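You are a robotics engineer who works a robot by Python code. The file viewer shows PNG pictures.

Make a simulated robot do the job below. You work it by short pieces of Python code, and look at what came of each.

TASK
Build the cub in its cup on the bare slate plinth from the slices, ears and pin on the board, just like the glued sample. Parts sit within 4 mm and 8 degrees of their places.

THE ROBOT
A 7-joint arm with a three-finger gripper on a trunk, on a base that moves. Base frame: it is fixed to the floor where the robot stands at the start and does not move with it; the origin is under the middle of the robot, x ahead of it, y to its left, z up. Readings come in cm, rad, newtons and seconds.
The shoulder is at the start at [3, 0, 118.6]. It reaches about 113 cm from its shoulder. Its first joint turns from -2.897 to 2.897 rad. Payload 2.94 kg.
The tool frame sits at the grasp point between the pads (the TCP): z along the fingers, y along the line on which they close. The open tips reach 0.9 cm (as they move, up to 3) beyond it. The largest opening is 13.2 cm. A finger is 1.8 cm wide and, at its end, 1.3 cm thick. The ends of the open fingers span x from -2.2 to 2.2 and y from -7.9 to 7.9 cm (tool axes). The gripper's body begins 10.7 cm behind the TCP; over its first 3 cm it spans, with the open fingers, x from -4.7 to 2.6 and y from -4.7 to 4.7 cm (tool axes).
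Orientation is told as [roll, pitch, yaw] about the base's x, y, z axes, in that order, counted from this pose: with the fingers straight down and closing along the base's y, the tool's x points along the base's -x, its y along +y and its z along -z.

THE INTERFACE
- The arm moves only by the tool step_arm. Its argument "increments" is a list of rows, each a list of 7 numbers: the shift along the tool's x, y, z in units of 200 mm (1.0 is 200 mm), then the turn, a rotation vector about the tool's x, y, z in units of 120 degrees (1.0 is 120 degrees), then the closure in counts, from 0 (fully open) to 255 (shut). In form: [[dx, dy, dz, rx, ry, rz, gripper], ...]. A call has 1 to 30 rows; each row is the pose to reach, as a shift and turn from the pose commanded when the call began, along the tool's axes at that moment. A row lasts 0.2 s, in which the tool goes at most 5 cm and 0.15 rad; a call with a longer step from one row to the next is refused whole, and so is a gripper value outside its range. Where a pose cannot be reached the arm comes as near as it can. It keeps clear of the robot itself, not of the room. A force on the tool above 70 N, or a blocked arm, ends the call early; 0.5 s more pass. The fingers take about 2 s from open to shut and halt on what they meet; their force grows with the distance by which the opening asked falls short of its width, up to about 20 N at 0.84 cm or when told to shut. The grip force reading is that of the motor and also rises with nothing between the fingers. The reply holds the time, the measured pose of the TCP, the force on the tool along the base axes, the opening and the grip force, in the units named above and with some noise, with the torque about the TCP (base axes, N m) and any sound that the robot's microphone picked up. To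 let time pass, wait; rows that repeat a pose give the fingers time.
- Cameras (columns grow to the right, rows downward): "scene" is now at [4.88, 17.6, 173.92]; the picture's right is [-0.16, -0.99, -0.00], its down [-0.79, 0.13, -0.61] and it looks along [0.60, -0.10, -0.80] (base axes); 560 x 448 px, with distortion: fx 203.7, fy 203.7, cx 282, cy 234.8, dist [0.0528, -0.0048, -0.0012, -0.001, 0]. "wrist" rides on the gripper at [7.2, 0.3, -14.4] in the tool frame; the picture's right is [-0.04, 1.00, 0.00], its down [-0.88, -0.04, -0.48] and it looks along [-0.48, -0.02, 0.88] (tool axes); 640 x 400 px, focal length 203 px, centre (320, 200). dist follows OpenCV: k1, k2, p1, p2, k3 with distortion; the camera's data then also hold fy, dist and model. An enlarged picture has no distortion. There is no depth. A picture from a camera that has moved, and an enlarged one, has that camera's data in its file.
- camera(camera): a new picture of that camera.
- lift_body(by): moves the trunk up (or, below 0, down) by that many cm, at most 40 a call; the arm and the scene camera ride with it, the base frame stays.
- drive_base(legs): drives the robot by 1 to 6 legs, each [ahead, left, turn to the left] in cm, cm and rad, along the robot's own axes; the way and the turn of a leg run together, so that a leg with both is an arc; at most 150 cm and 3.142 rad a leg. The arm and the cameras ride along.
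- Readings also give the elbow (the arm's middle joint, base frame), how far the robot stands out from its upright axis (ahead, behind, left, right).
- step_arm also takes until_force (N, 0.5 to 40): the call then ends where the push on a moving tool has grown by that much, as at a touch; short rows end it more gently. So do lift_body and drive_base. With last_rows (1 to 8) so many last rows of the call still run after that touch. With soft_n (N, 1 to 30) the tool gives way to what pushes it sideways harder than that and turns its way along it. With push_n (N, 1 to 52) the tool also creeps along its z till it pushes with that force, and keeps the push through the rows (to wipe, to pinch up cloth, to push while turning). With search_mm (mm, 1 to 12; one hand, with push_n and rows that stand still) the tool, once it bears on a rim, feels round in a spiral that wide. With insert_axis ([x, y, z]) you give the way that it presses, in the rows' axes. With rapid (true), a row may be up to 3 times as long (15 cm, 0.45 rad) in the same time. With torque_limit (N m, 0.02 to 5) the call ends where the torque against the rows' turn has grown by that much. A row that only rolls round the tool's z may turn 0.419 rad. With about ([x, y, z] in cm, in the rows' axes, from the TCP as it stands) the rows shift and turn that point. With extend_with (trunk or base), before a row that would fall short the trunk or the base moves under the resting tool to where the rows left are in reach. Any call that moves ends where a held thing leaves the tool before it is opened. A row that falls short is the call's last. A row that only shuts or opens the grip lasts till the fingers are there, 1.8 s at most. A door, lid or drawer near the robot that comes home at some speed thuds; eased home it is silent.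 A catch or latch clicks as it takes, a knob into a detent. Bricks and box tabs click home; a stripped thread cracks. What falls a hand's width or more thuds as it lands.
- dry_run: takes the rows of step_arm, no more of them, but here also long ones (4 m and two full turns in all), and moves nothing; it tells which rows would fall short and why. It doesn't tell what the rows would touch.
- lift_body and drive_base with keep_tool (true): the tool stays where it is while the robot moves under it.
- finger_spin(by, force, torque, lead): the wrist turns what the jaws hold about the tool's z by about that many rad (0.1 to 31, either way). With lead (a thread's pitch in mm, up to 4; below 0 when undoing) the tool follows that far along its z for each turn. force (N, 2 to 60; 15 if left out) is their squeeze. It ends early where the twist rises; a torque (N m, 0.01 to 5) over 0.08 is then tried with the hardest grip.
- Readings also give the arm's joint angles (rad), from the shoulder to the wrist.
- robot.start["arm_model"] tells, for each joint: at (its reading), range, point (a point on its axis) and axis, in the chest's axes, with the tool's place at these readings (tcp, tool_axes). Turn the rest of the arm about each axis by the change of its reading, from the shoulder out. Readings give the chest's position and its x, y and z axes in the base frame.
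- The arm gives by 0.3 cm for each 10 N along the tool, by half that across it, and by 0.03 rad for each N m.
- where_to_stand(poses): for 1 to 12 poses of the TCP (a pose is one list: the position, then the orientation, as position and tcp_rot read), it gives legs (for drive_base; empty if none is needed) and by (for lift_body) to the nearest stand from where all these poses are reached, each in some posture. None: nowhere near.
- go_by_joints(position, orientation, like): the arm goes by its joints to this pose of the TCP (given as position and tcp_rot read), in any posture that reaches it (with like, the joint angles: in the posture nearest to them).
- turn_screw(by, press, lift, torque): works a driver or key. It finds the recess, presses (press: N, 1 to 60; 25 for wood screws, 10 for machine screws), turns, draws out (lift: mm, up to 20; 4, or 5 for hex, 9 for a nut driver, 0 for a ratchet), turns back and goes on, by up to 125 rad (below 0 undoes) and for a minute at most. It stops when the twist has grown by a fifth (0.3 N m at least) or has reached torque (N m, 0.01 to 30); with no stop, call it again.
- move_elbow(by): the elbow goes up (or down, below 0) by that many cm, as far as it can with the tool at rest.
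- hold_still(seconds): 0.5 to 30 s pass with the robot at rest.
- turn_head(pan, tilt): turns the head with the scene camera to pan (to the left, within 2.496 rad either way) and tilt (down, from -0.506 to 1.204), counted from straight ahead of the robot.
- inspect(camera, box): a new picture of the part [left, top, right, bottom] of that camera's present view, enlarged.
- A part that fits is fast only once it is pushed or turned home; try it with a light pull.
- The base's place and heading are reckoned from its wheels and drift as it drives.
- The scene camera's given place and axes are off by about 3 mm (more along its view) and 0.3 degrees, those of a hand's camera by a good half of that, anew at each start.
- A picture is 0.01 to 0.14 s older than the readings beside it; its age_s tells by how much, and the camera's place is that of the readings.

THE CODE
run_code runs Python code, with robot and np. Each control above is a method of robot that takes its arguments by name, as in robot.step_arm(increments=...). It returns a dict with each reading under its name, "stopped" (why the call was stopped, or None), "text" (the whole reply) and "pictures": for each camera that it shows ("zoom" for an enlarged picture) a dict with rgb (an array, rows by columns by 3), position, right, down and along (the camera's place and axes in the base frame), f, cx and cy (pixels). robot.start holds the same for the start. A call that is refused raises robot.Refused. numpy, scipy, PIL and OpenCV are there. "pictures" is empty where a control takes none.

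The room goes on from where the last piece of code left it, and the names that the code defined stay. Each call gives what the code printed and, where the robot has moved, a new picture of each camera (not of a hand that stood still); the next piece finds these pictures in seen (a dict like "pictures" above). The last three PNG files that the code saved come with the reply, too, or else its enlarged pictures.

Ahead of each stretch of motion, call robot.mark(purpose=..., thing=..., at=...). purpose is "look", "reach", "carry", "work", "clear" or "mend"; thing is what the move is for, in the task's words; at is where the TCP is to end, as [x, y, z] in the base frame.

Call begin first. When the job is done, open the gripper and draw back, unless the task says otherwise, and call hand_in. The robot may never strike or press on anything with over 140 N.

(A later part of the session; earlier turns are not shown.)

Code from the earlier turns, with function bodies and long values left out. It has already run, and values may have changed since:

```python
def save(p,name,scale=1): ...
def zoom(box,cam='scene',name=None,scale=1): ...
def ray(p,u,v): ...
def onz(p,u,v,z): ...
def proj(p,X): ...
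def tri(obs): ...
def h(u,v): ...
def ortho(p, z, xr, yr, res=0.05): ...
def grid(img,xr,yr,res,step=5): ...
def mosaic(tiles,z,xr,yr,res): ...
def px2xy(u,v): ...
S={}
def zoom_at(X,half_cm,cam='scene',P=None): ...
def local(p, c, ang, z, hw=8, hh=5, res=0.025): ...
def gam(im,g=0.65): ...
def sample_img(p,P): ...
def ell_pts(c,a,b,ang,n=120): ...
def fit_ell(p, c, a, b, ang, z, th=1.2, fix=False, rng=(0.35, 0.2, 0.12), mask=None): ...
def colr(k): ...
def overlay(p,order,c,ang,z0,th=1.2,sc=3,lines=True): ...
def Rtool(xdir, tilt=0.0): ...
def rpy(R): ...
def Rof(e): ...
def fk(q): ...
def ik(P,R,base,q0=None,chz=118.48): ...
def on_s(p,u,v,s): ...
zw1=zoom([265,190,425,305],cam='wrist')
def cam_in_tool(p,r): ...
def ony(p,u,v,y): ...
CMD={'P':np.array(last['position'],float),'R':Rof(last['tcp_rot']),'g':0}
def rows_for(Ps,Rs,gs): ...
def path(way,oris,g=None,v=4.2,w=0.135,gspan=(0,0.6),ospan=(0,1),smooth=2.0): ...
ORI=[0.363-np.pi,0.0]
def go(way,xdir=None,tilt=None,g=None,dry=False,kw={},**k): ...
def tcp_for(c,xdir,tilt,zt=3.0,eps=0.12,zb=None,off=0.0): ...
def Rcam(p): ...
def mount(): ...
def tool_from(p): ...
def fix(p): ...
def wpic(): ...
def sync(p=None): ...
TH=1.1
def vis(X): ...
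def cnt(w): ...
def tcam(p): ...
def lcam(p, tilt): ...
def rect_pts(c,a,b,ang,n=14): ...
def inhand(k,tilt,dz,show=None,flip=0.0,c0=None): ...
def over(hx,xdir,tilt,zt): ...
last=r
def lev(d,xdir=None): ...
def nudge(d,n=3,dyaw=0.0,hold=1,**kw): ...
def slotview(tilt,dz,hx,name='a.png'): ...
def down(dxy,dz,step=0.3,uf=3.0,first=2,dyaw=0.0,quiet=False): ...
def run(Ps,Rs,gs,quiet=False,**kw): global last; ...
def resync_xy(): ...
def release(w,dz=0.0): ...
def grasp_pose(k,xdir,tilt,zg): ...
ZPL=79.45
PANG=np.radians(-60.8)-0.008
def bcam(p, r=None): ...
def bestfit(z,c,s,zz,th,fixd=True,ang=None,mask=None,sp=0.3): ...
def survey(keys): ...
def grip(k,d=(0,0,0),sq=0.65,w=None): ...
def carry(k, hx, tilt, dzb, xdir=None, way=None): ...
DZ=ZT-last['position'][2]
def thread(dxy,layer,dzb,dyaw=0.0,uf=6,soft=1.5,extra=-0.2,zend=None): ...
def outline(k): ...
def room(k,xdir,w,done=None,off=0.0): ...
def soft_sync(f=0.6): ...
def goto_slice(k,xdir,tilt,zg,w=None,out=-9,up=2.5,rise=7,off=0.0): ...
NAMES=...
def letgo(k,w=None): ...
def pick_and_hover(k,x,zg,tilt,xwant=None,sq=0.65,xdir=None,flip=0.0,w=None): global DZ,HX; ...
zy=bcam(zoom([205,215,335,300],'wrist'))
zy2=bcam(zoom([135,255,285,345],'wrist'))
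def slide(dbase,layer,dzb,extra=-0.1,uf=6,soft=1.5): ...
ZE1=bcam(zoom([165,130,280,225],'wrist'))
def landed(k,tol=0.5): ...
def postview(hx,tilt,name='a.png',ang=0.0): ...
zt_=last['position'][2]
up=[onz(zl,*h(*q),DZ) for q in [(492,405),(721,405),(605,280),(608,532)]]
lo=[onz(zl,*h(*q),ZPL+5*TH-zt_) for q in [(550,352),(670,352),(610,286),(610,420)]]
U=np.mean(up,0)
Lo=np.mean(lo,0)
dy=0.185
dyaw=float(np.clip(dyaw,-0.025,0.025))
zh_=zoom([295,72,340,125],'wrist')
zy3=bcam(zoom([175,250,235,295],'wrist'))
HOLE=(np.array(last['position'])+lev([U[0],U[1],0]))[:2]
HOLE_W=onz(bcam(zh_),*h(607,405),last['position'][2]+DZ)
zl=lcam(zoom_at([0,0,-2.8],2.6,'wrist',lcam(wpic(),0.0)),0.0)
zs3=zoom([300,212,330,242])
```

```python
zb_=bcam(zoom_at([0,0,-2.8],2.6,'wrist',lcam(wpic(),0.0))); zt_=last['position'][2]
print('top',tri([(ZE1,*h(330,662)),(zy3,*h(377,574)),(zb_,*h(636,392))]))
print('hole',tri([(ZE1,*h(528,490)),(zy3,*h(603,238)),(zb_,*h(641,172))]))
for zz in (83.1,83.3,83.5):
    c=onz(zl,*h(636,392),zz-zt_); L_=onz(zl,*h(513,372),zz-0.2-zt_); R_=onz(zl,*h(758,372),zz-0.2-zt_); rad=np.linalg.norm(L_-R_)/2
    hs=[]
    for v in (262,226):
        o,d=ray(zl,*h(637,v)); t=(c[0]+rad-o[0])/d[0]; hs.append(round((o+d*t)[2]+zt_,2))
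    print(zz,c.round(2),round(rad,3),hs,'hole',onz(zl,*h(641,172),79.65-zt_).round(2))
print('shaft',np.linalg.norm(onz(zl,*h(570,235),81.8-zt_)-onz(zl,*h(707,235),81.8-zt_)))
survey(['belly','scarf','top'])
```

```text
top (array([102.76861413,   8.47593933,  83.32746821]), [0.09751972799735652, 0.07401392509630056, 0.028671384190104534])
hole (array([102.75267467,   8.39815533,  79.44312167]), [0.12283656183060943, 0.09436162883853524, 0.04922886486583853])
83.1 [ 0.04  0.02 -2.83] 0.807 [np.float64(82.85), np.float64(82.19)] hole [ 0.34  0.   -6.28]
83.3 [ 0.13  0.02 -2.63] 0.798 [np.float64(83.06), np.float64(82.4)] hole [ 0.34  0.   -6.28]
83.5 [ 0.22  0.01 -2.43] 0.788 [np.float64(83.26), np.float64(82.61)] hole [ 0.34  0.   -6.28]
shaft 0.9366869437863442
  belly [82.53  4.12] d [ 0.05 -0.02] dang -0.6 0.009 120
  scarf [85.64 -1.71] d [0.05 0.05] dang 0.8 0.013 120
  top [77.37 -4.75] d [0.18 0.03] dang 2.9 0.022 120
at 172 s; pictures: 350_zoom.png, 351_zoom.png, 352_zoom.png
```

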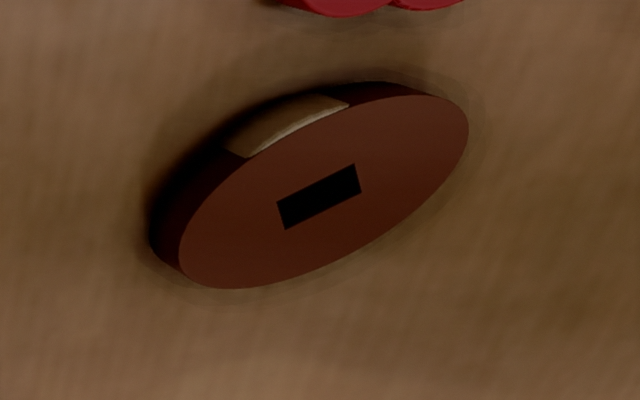

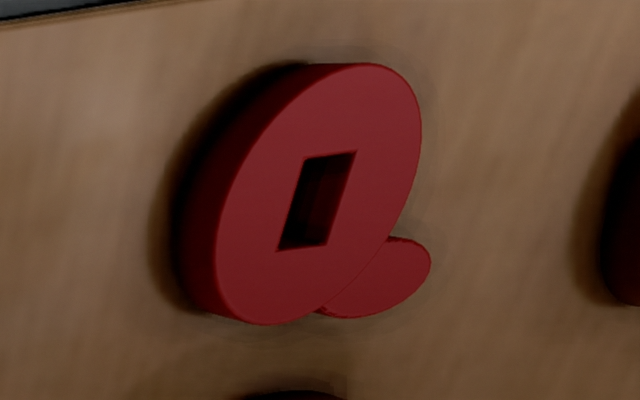

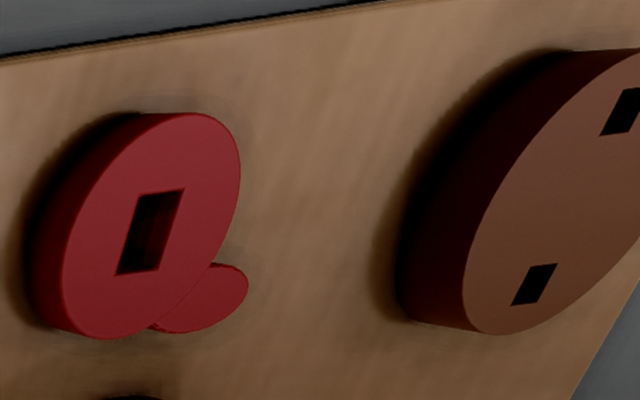

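```python
P=CMD['P']+lev([0.16,0.08,85.42-zt_]); g=cnt(0.95)
r=run([CMD['P']+(P-CMD['P'])*0.6,P,P,P],[CMD['R']]*4,[CMD['g'],CMD['g'],g,g]); ZG=last['position'][2]
def pinview(name,half=2.6,c=(0,0,-2.8)):
    zl=lcam(zoom_at(list(c),half,'wrist',lcam(wpic(),0.0)),0.0); save(gam(zl['rgb']),name,2); return zl
zA=pinview('a.png')
HOLE=np.array([96.55,-23.65]); ZH=ZPL+8*TH
H=np.array([*(HOLE-lev([0,-0.07,0],PANG)[:2]),ZH+0.7+(ZG-78.4)]); print(H)
robot.mark(purpose='carry',thing='pin',at=[96.6,-23.6,round(ZH+ZG-82.4,1)])
P0=CMD['P']
Ps,Rs,gs=path(np.array([P0+[0,0,4],[97,0,99],[101,-14,100],[99.5,-22,99.5],H+[0,0,2],H]),(tuple(ORI),(PANG,0.0)),smooth=1.2,v=3.5)
print(np.round(Ps,1))
```

```text
t 173.8 pos [102.95, 8.39, 85.53] err [0.02 0.1  0.09] [ 0.001  0.003 -0.001] F [-0.5, -0.2, 1.6] T [0.0, -0.02, 0.01] w 1.54 gf 11.0 q [ 0.16  0.86  0.41  1.    0.    0.88 -1.68] trunk -25.0
   ['mean force: [0.09, -0.15, -0.36]']
[ 96.61137579 -23.61633975  96.08      ]
[[ 1.029e+02  8.300e+00  8.630e+01]
 [ 1.028e+02  8.100e+00  8.890e+01]
 [ 1.016e+02  6.400e+00  9.160e+01]
 [ 1.001e+02  4.400e+00  9.400e+01]
 [ 9.870e+01  2.300e+00  9.630e+01]
 [ 9.740e+01  1.000e-01  9.860e+01]
 [ 9.790e+01 -3.200e+00  9.920e+01]
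 [ 9.890e+01 -6.500e+00  9.950e+01]
 [ 9.980e+01 -9.900e+00  9.970e+01]
 [ 1.007e+02 -1.320e+01  9.990e+01]
 [ 1.005e+02 -1.660e+01  9.980e+01]
 [ 9.990e+01 -2.000e+01  9.960e+01]
 [ 9.810e+01 -2.270e+01  9.880e+01]
 [ 9.670e+01 -2.360e+01  9.690e+01]
 [ 9.660e+01 -2.360e+01  9.610e+01]]
at 174 s; pictures: scene, wrist, a.png
```

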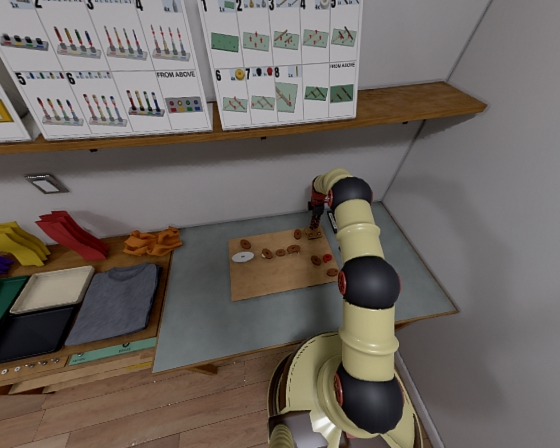

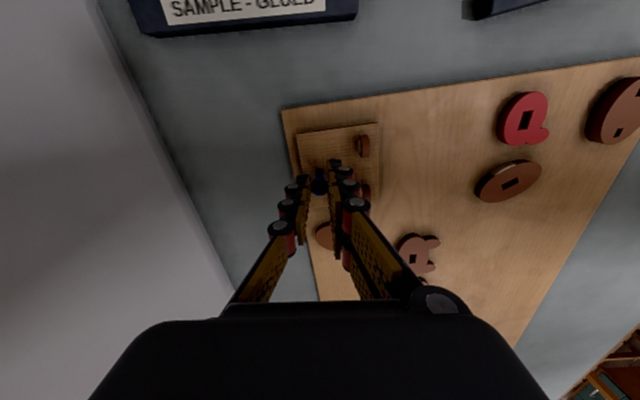

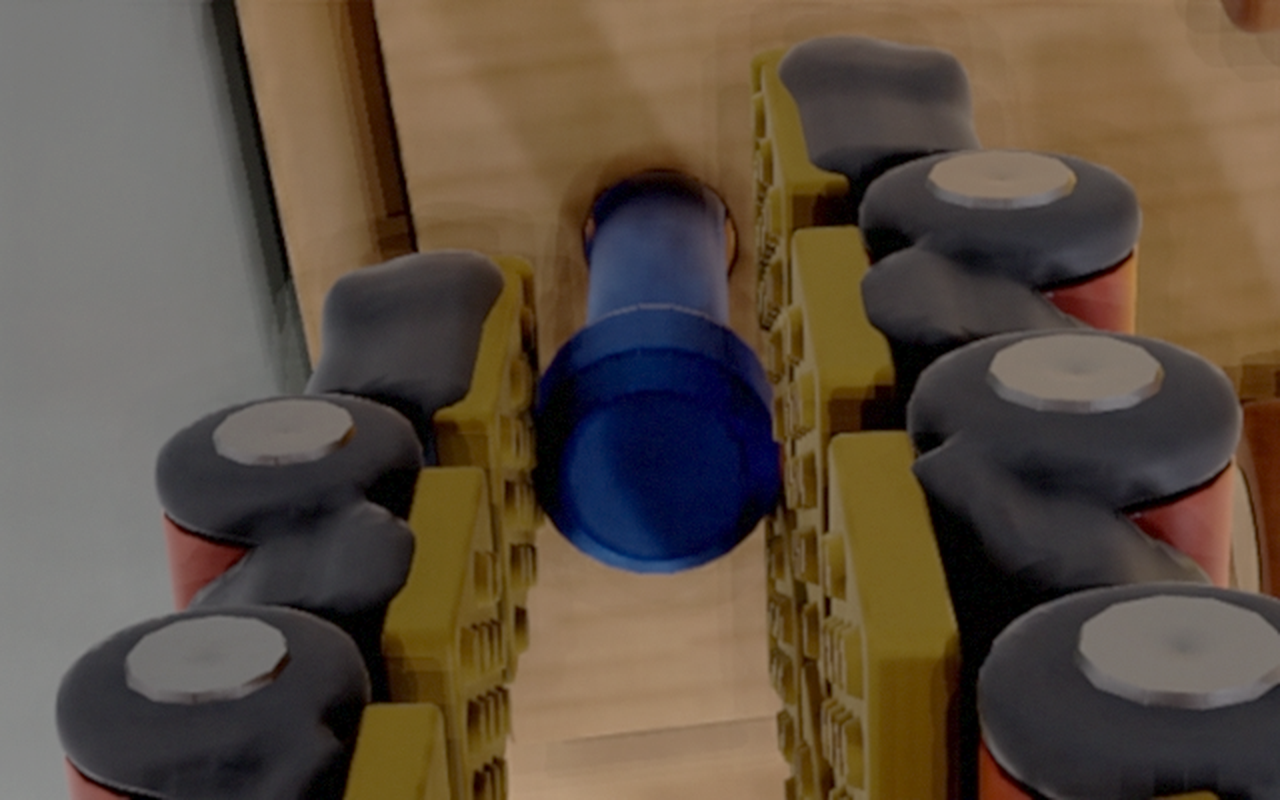

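```python
r=go([P0+[0,0,5],[100.5,-2,97.5],[99.4,-14.5,98],[98.6,-21,98],H+[0,0,1.7],H],PANG,0.0,smooth=1.0,v=3.5)
zB=pinview('a.png',half=3.2,c=(0,0,-4.5))
zs=zoom([352,222,388,256]); save(gam(zs['rgb']),'b.png',2)
```

```text
t 177.7 pos [96.59, -23.79, 96.17] err [-0.02 -0.17  0.09] [-0.002 -0.001 -0.   ] F [0.5, 0.2, -0.8] T [0.03, 0.01, 0.01] w 1.54 gf 11.0 q [ 0.61  0.57  0.45  1.22 -0.    0.9  -2.32] trunk -25.0
at 178 s; pictures: scene, wrist, a.png, b.png
```

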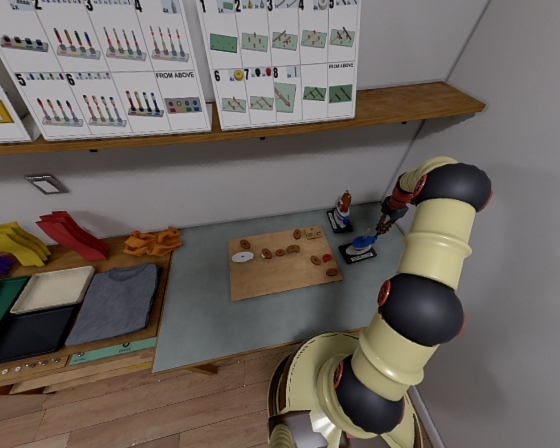

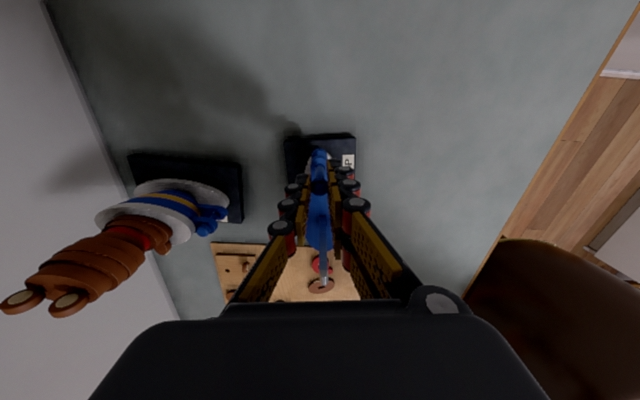

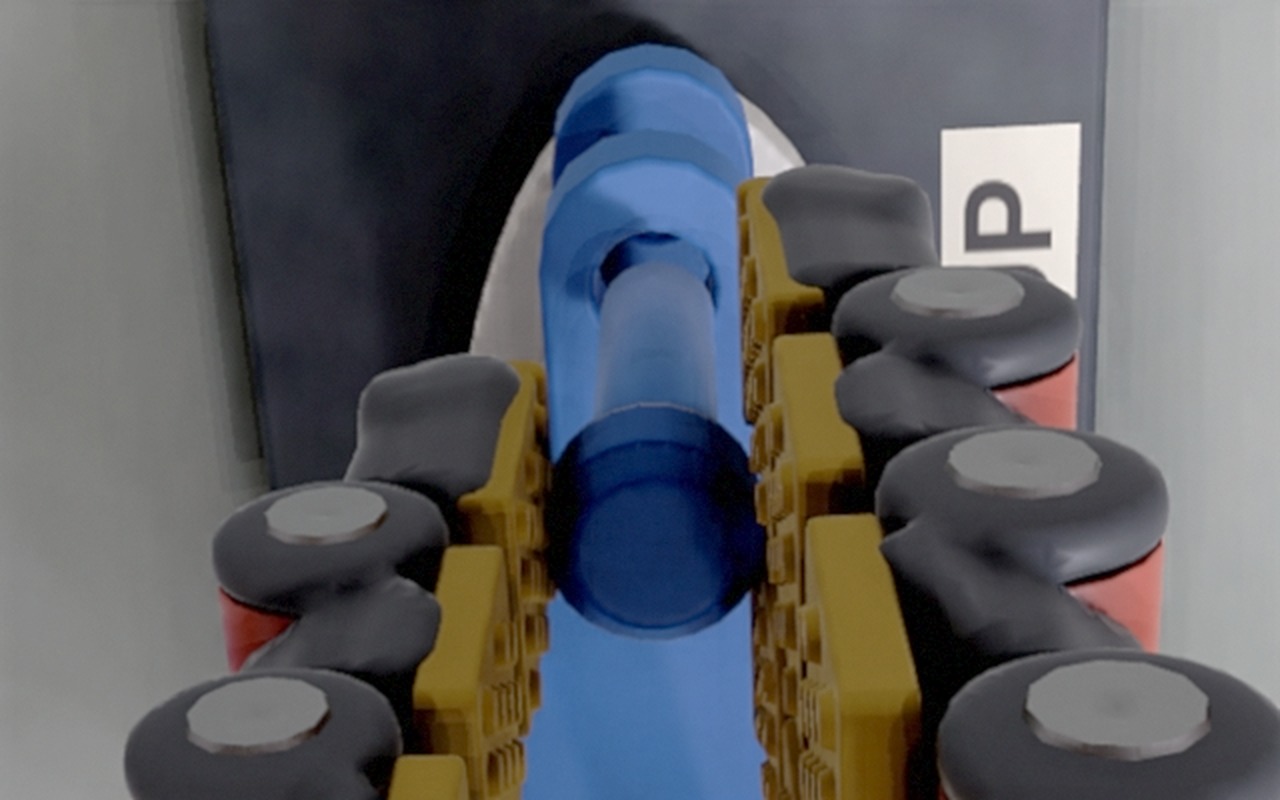

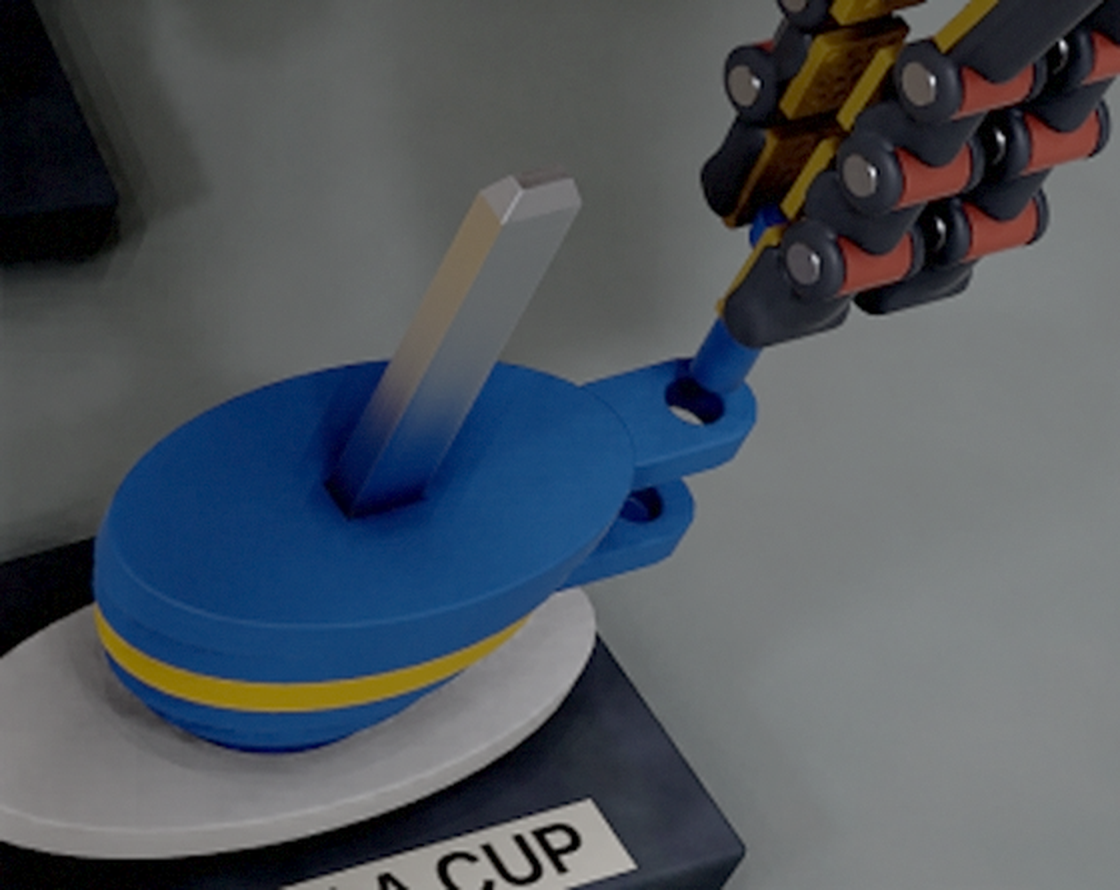

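```python
zt_=last['position'][2]
hl=onz(zB,*h(655,289),ZH-zt_); hd=onz(zB,*h(656,545),83.35-ZG); print('hole',hl.round(3),'head',hd.round(3))
for L_ in (3.6,3.8,4.0,4.2):
    zz=82.4-ZG-L_+0.15; e=onz(zB,*h(655,261),zz); print(L_,'tip centre',(e-[0.45,0,0]).round(3), onz(zB,*h(601,312),zz)[1].round(3),onz(zB,*h(712,312),zz)[1].round(3))
hs=onz(zs,*h(695,402),ZH+0.2)
for dz in (0.7,1.0,1.3): print(dz,lev(onz(zs,*h(717,371),ZH+0.2+dz)-hs,-ORI[0]).round(2))
```

```text
hole [-0.276 -0.09  -7.92 ] head [-0.19 -0.11 -2.18]
3.6 tip centre [-2.00e-03 -1.24e-01 -6.58e+00] 0.367 -0.6
3.8 tip centre [-0.07 -0.12 -6.78] 0.375 -0.601
4.0 tip centre [-0.138 -0.117 -6.98 ] 0.383 -0.602
4.2 tip centre [-0.206 -0.114 -7.18 ] 0.391 -0.603
0.7 [0.31 0.16 0.7 ]
1.0 [ 0.08 -0.01  1.  ]
1.3 [-0.15 -0.17  1.3 ]
at 178 s; pictures: none, as the robot has not moved
```

```python
P0=CMD['P'].copy(); dzs=np.cumsum([0.2,0.3,0.3,0.3,0.3,0.5,0.6,0.6,0.5,0.3,0.25,0.25,0.2,0.15,0.1])
Ps=[P0+lev([-0.13*min(1,(i+1)/2),0.02,-d]) for i,d in enumerate(dzs)]
r=run(Ps,[CMD['R']]*len(Ps),[CMD['g']]*len(Ps),until_force=3.5)
print('head underside at',last['position'][2]-(ZG-82.4),'handle top',ZH)
zB=pinview('a.png',half=3.2,c=(0,0,-4.0))
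zs=zoom([352,222,388,256]); save(gam(zs['rgb']),'b.png',2)
```

```text
STOPPED: stopped in row 13: the force on the tool changed by as much as was asked; the commanded pose now lies on the row's line, as far along as the tool got
t 180.8 pos [96.47, -23.47, 92.07] err [-0.1   0.02  0.  ] [-0.004 -0.002 -0.   ] F [0.4, -1.1, 0.1] T [-0.05, -0.03, -0.02] w 1.54 gf 10.6 q [ 0.61  0.61  0.48  1.22 -0.    0.83 -2.31] trunk -25.0
head underside at 88.94 handle top 88.25
at 181 s; pictures: scene, wrist, a.png, b.png
```

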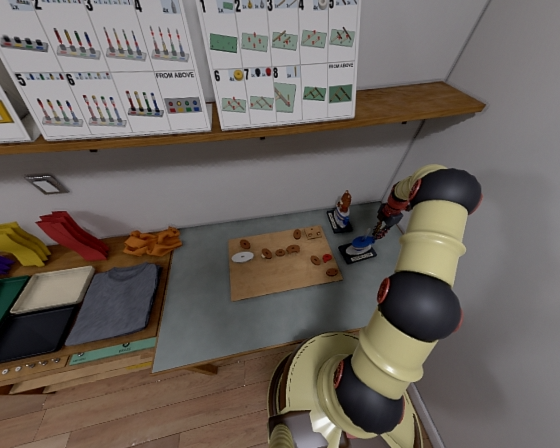

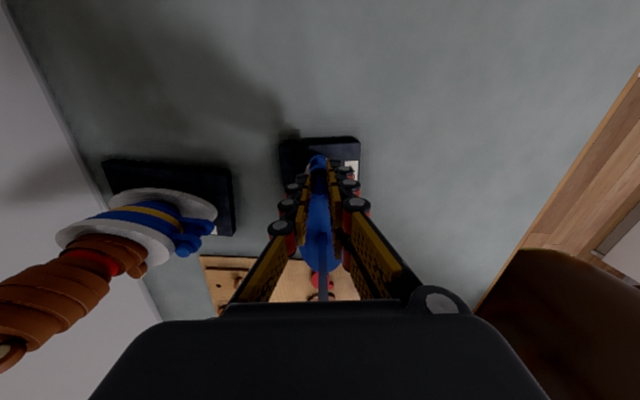

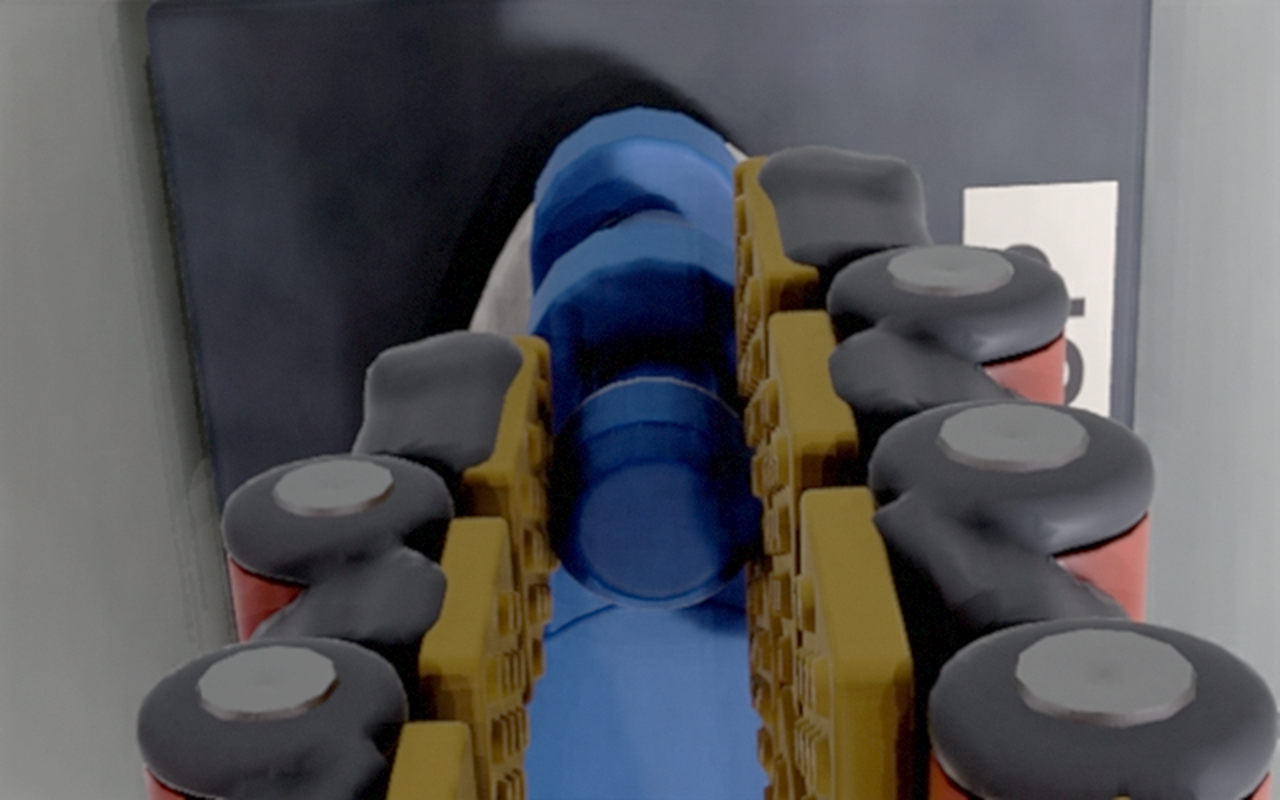

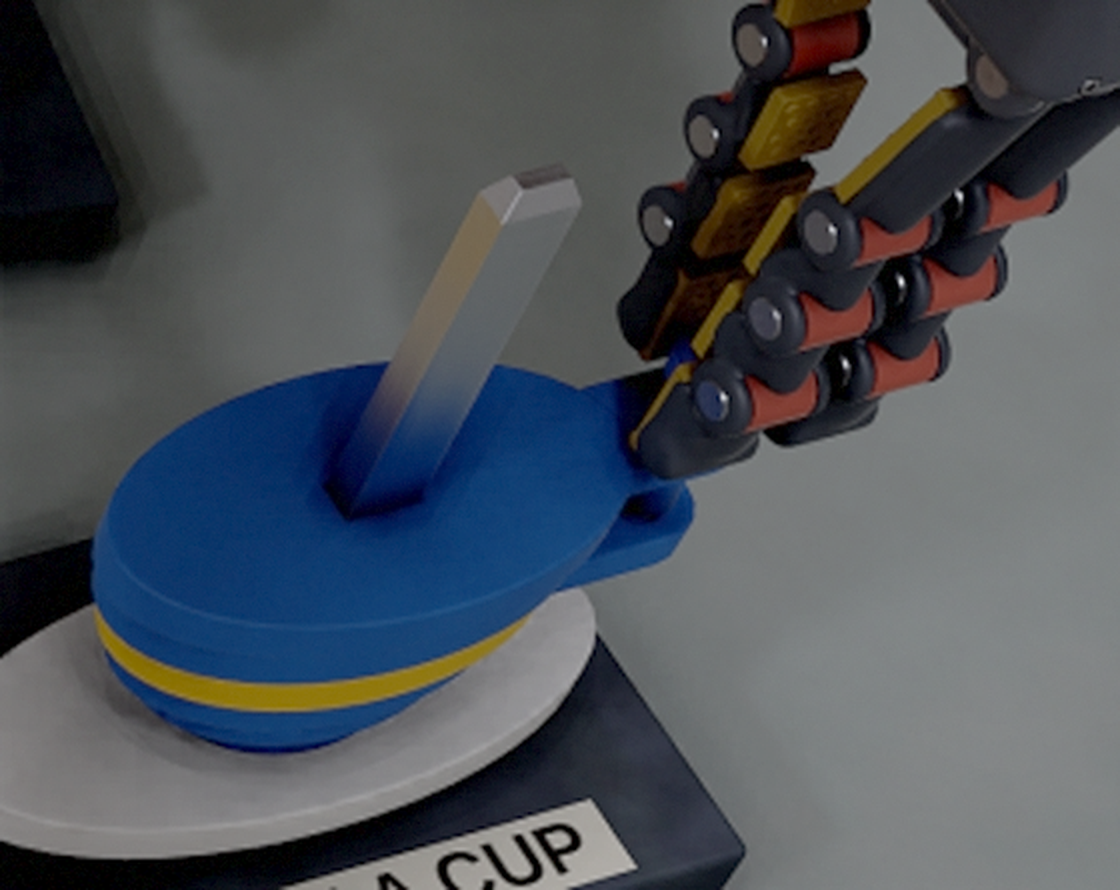

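```python
zt_=last['position'][2]; zlo=ZPL+5*TH-zt_
print('head',onz(zB,*h(656,517),83.35-ZG).round(3))
print('lower hole edge',onz(zB,*h(655,209),zlo).round(3),'lower end',onz(zB,*h(643,138),zlo).round(3),'lower left',onz(zB,*h(533,250),zlo).round(3))
print('upper end',onz(zB,*h(655,252),ZH-zt_).round(3),'upper end bottom',onz(zB,*h(652,218),ZH-TH-zt_).round(3))
zl0=lcam(zh_,0.0); print('ref: end',onz(zl0,*h(590,115),-2.5).round(3),'hole edge',onz(zl0,*h(605,280),-2.5).round(3),'left',onz(zl0,*h(390,400),-2.5).round(3))
zs=zoom([366,236,380,248]); save(gam(zs['rgb'],0.5),'b.png',2)
zC=lcam(zoom([305,150,335,175],'wrist'),0.0); save(gam(zC['rgb'],0.5),'a.png',2)
```

```text
head [-0.188 -0.113 -2.18 ]
lower hole edge [ 0.558 -0.13  -7.12 ] lower end [ 1.215 -0.052 -7.12 ] lower left [ 0.22   0.995 -7.12 ]
upper end [ 1.291 -0.168 -3.82 ] upper end bottom [ 1.2   -0.138 -4.92 ]
ref: end [ 8.241 -0.079 -2.5  ] hole edge [ 7.553 -0.112 -2.5  ] left [ 7.081  0.97  -2.5  ]
at 181 s; pictures: b.png, a.png
```

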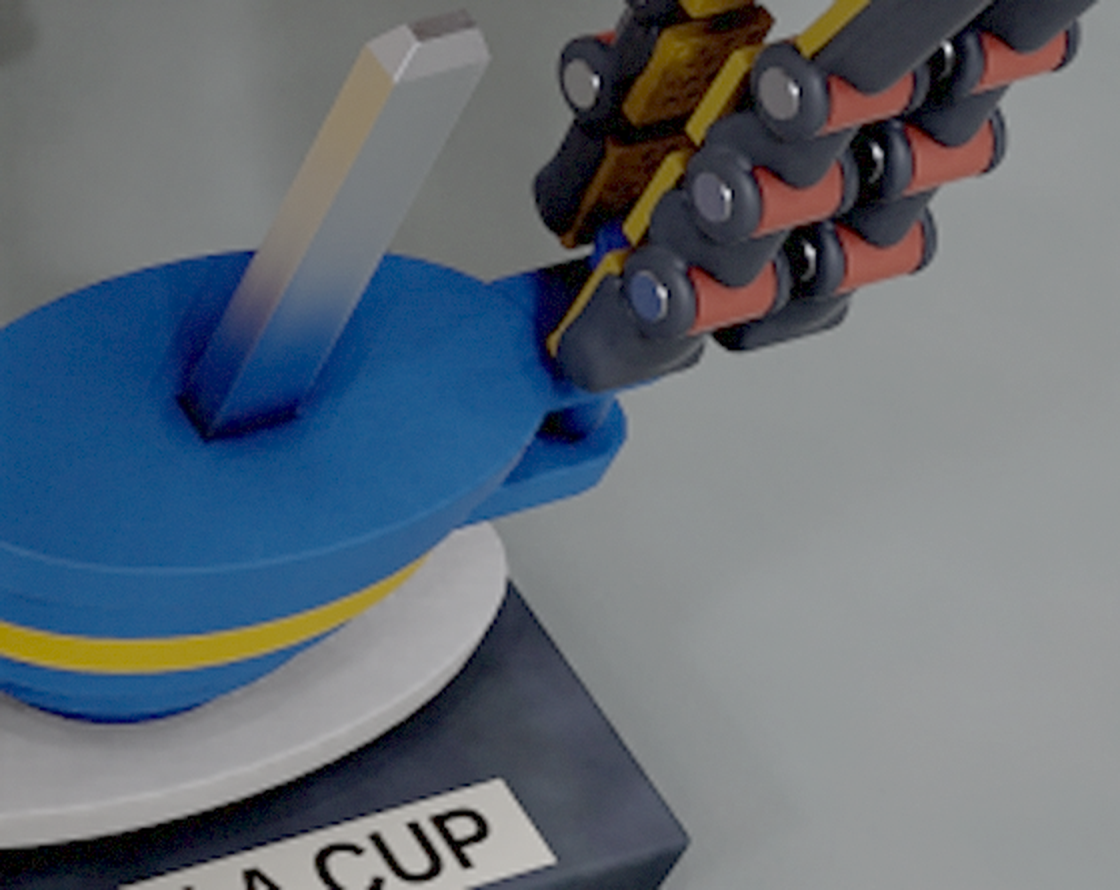

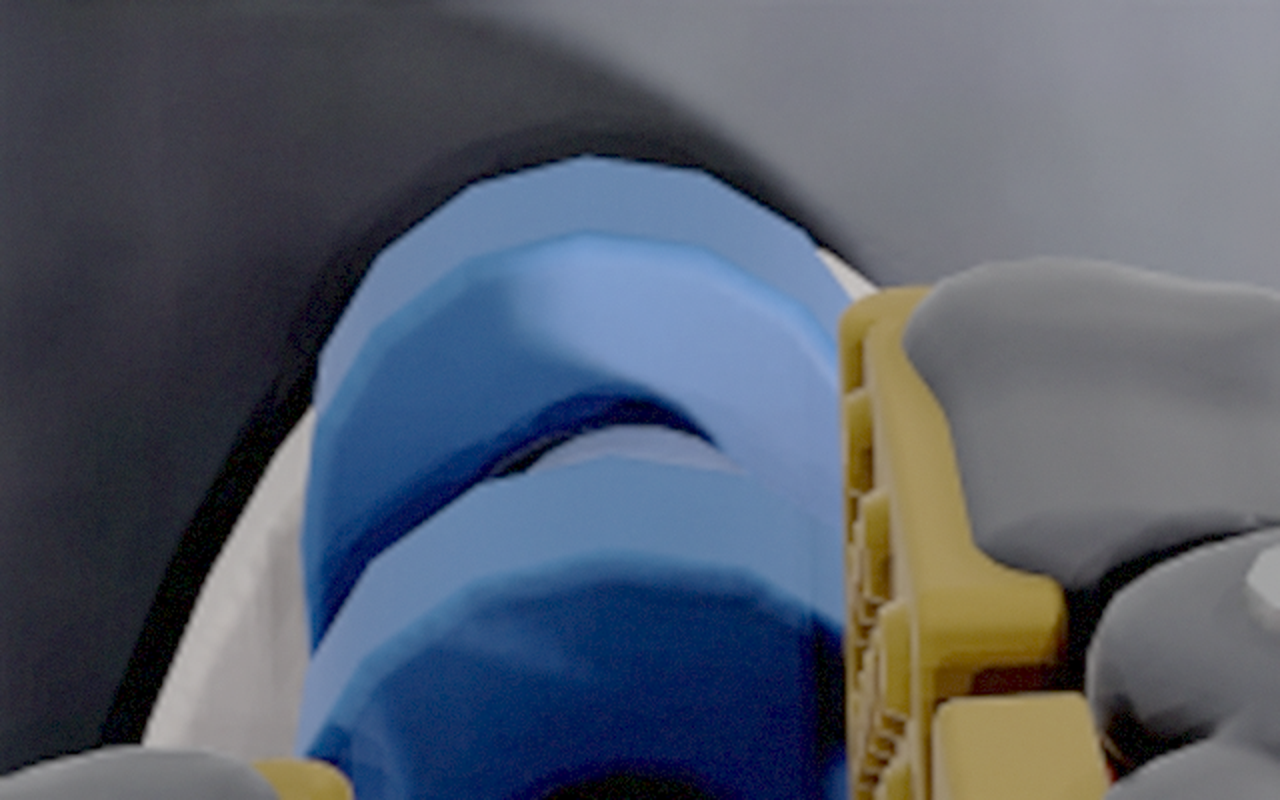

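```python
print('lower end',onz(zC,*h(592,230),zlo).round(3),'pin edge',onz(zC,*h(637,425),zlo+0.1).round(3),'upper end',onz(zC,*h(612,456),ZH-TH-zt_).round(3))
P0=CMD['P'].copy(); steps=[(0.6,0.06),(1,0.06),(1,-0.08),(1,-0.22),(1,-0.36),(1,-0.5),(1,-0.62),(1,-0.74)]
Ps=[P0+lev([-0.04*f,0.15*f,d]) for f,d in steps]
r=run(Ps,[CMD['R']]*len(Ps),[CMD['g']]*len(Ps),until_force=3.5)
print('head underside at',last['position'][2]-(ZG-82.4),'handle top',ZH)
zs=zoom([366,236,380,248]); save(gam(zs['rgb'],0.5),'b.png')
zC=lcam(zoom([305,150,335,175],'wrist'),0.0); save(gam(zC['rgb'],0.5),'a.png',2)
```

```text
lower end [ 1.235 -0.029 -7.12 ] pin edge [ 0.582 -0.153 -7.02 ] upper end [ 1.171 -0.103 -4.92 ]
STOPPED: stopped in row 7: the force on the tool changed by as much as was asked; the commanded pose now lies on the row's line, as far along as the tool got
t 182.7 pos [96.58, -23.31, 91.9] err [-0.1   0.08  0.  ] [-0.004 -0.002 -0.   ] F [0.5, -1.2, -0.6] T [-0.05, 0.01, 0.01] w 1.54 gf 10.8 q [ 0.61  0.61  0.48  1.21 -0.    0.83 -2.31] trunk -25.0
head underside at 88.77000000000001 handle top 88.25
at 183 s; pictures: scene, wrist, b.png, a.png
```

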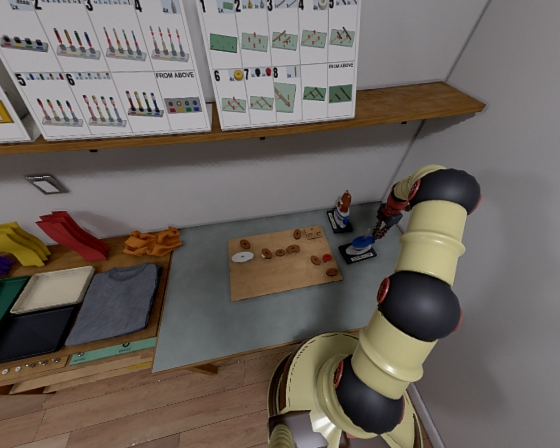

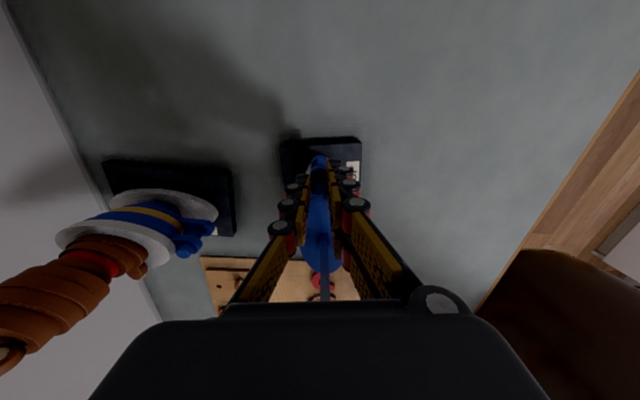

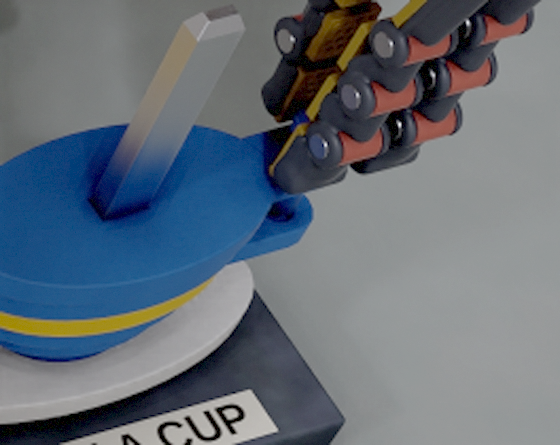

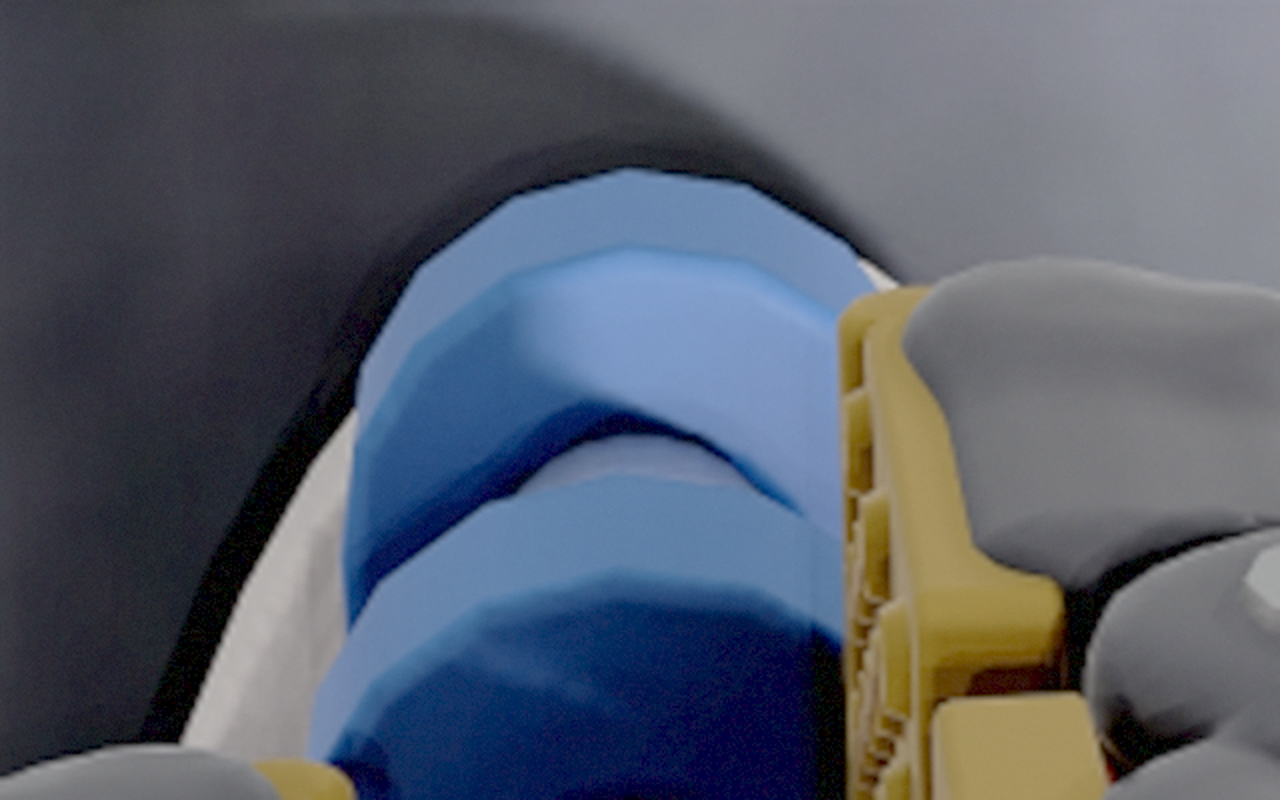

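```python
robot.mark(purpose='clear',thing='pin',at=[96.6,-23.4,94.0])
r=release(3.4)
zB=pinview('a.png',half=3.2,c=(0,0,-4.0)); zt_=last['position'][2]
```

```text
t 183.8 pos [96.61, -23.29, 91.98] err [-0.07  0.1   0.08] [-0.004 -0.002 -0.   ] F [-0.8, 1.0, 0.0] T [-0.02, 0.0, 0.01] w 3.38 gf 0.0 q [ 0.61  0.61  0.48  1.21 -0.    0.83 -2.31] trunk -25.0
   ['mean force: [0.31, -0.39, 0.01]']
at 184 s; pictures: scene, wrist, a.png
```

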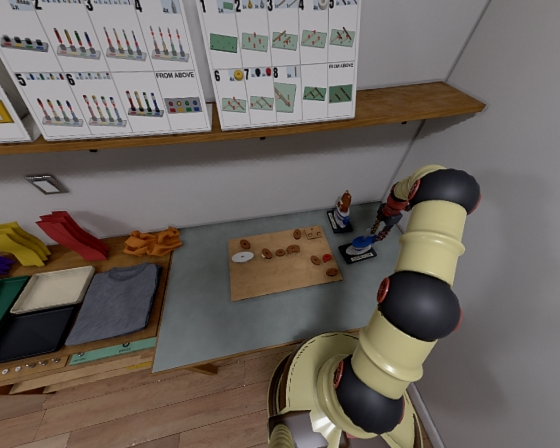

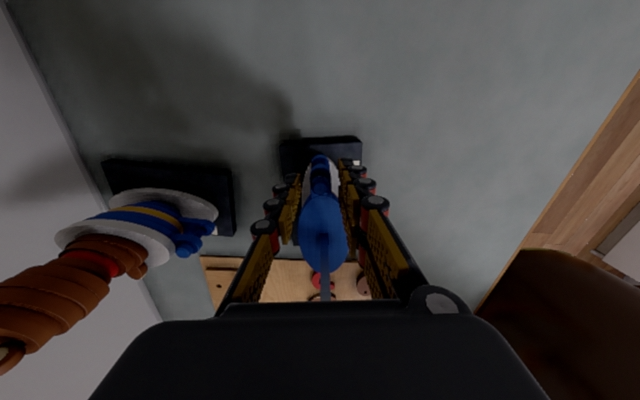

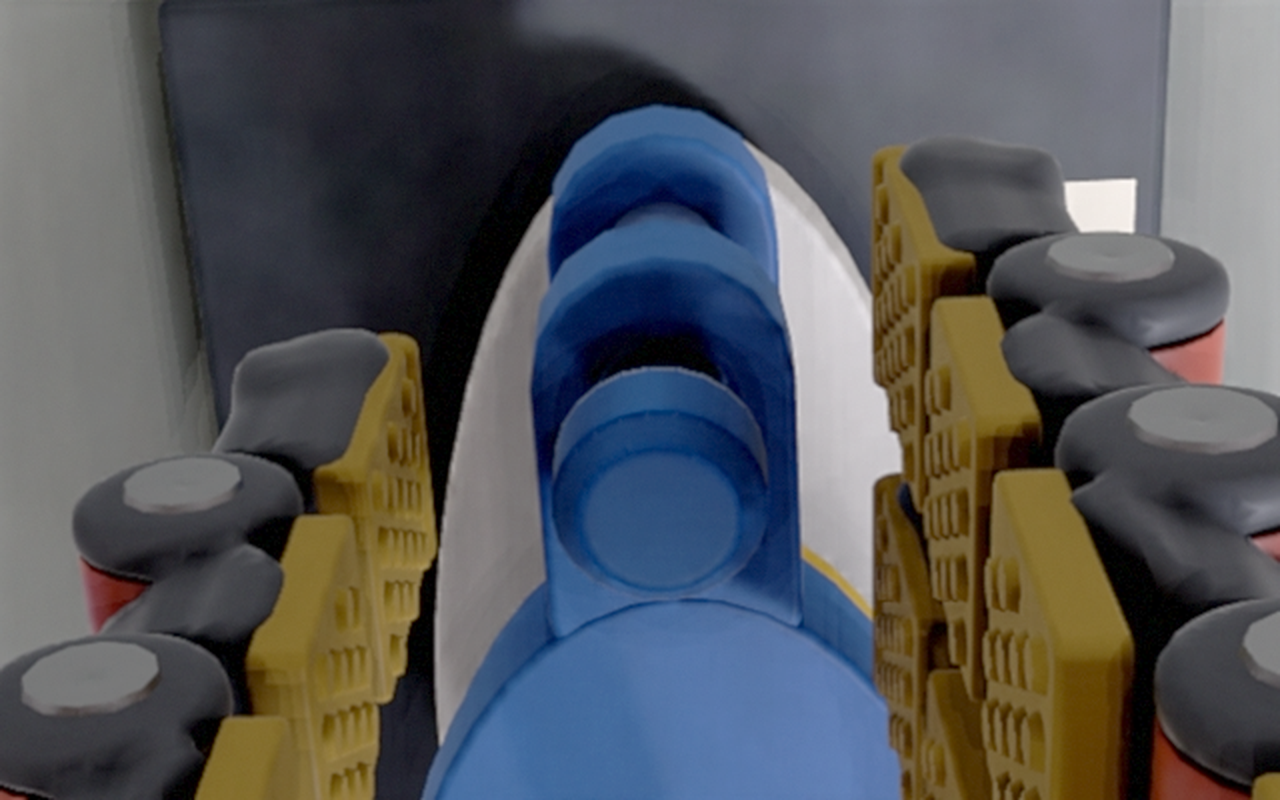

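```python
zS=bcam(zoom([165,205,225,265],'wrist')); save(gam(zS['rgb'],0.55),'a.png',2)
zs=zoom([366,236,380,248]); save(gam(zs['rgb'],0.5),'b.png',2)
zs2=zoom([338,205,354,220]); save(gam(zs2['rgb'],0.5),'c.png',2)
```

```text
at 184 s; pictures: a.png, b.png, c.png
```

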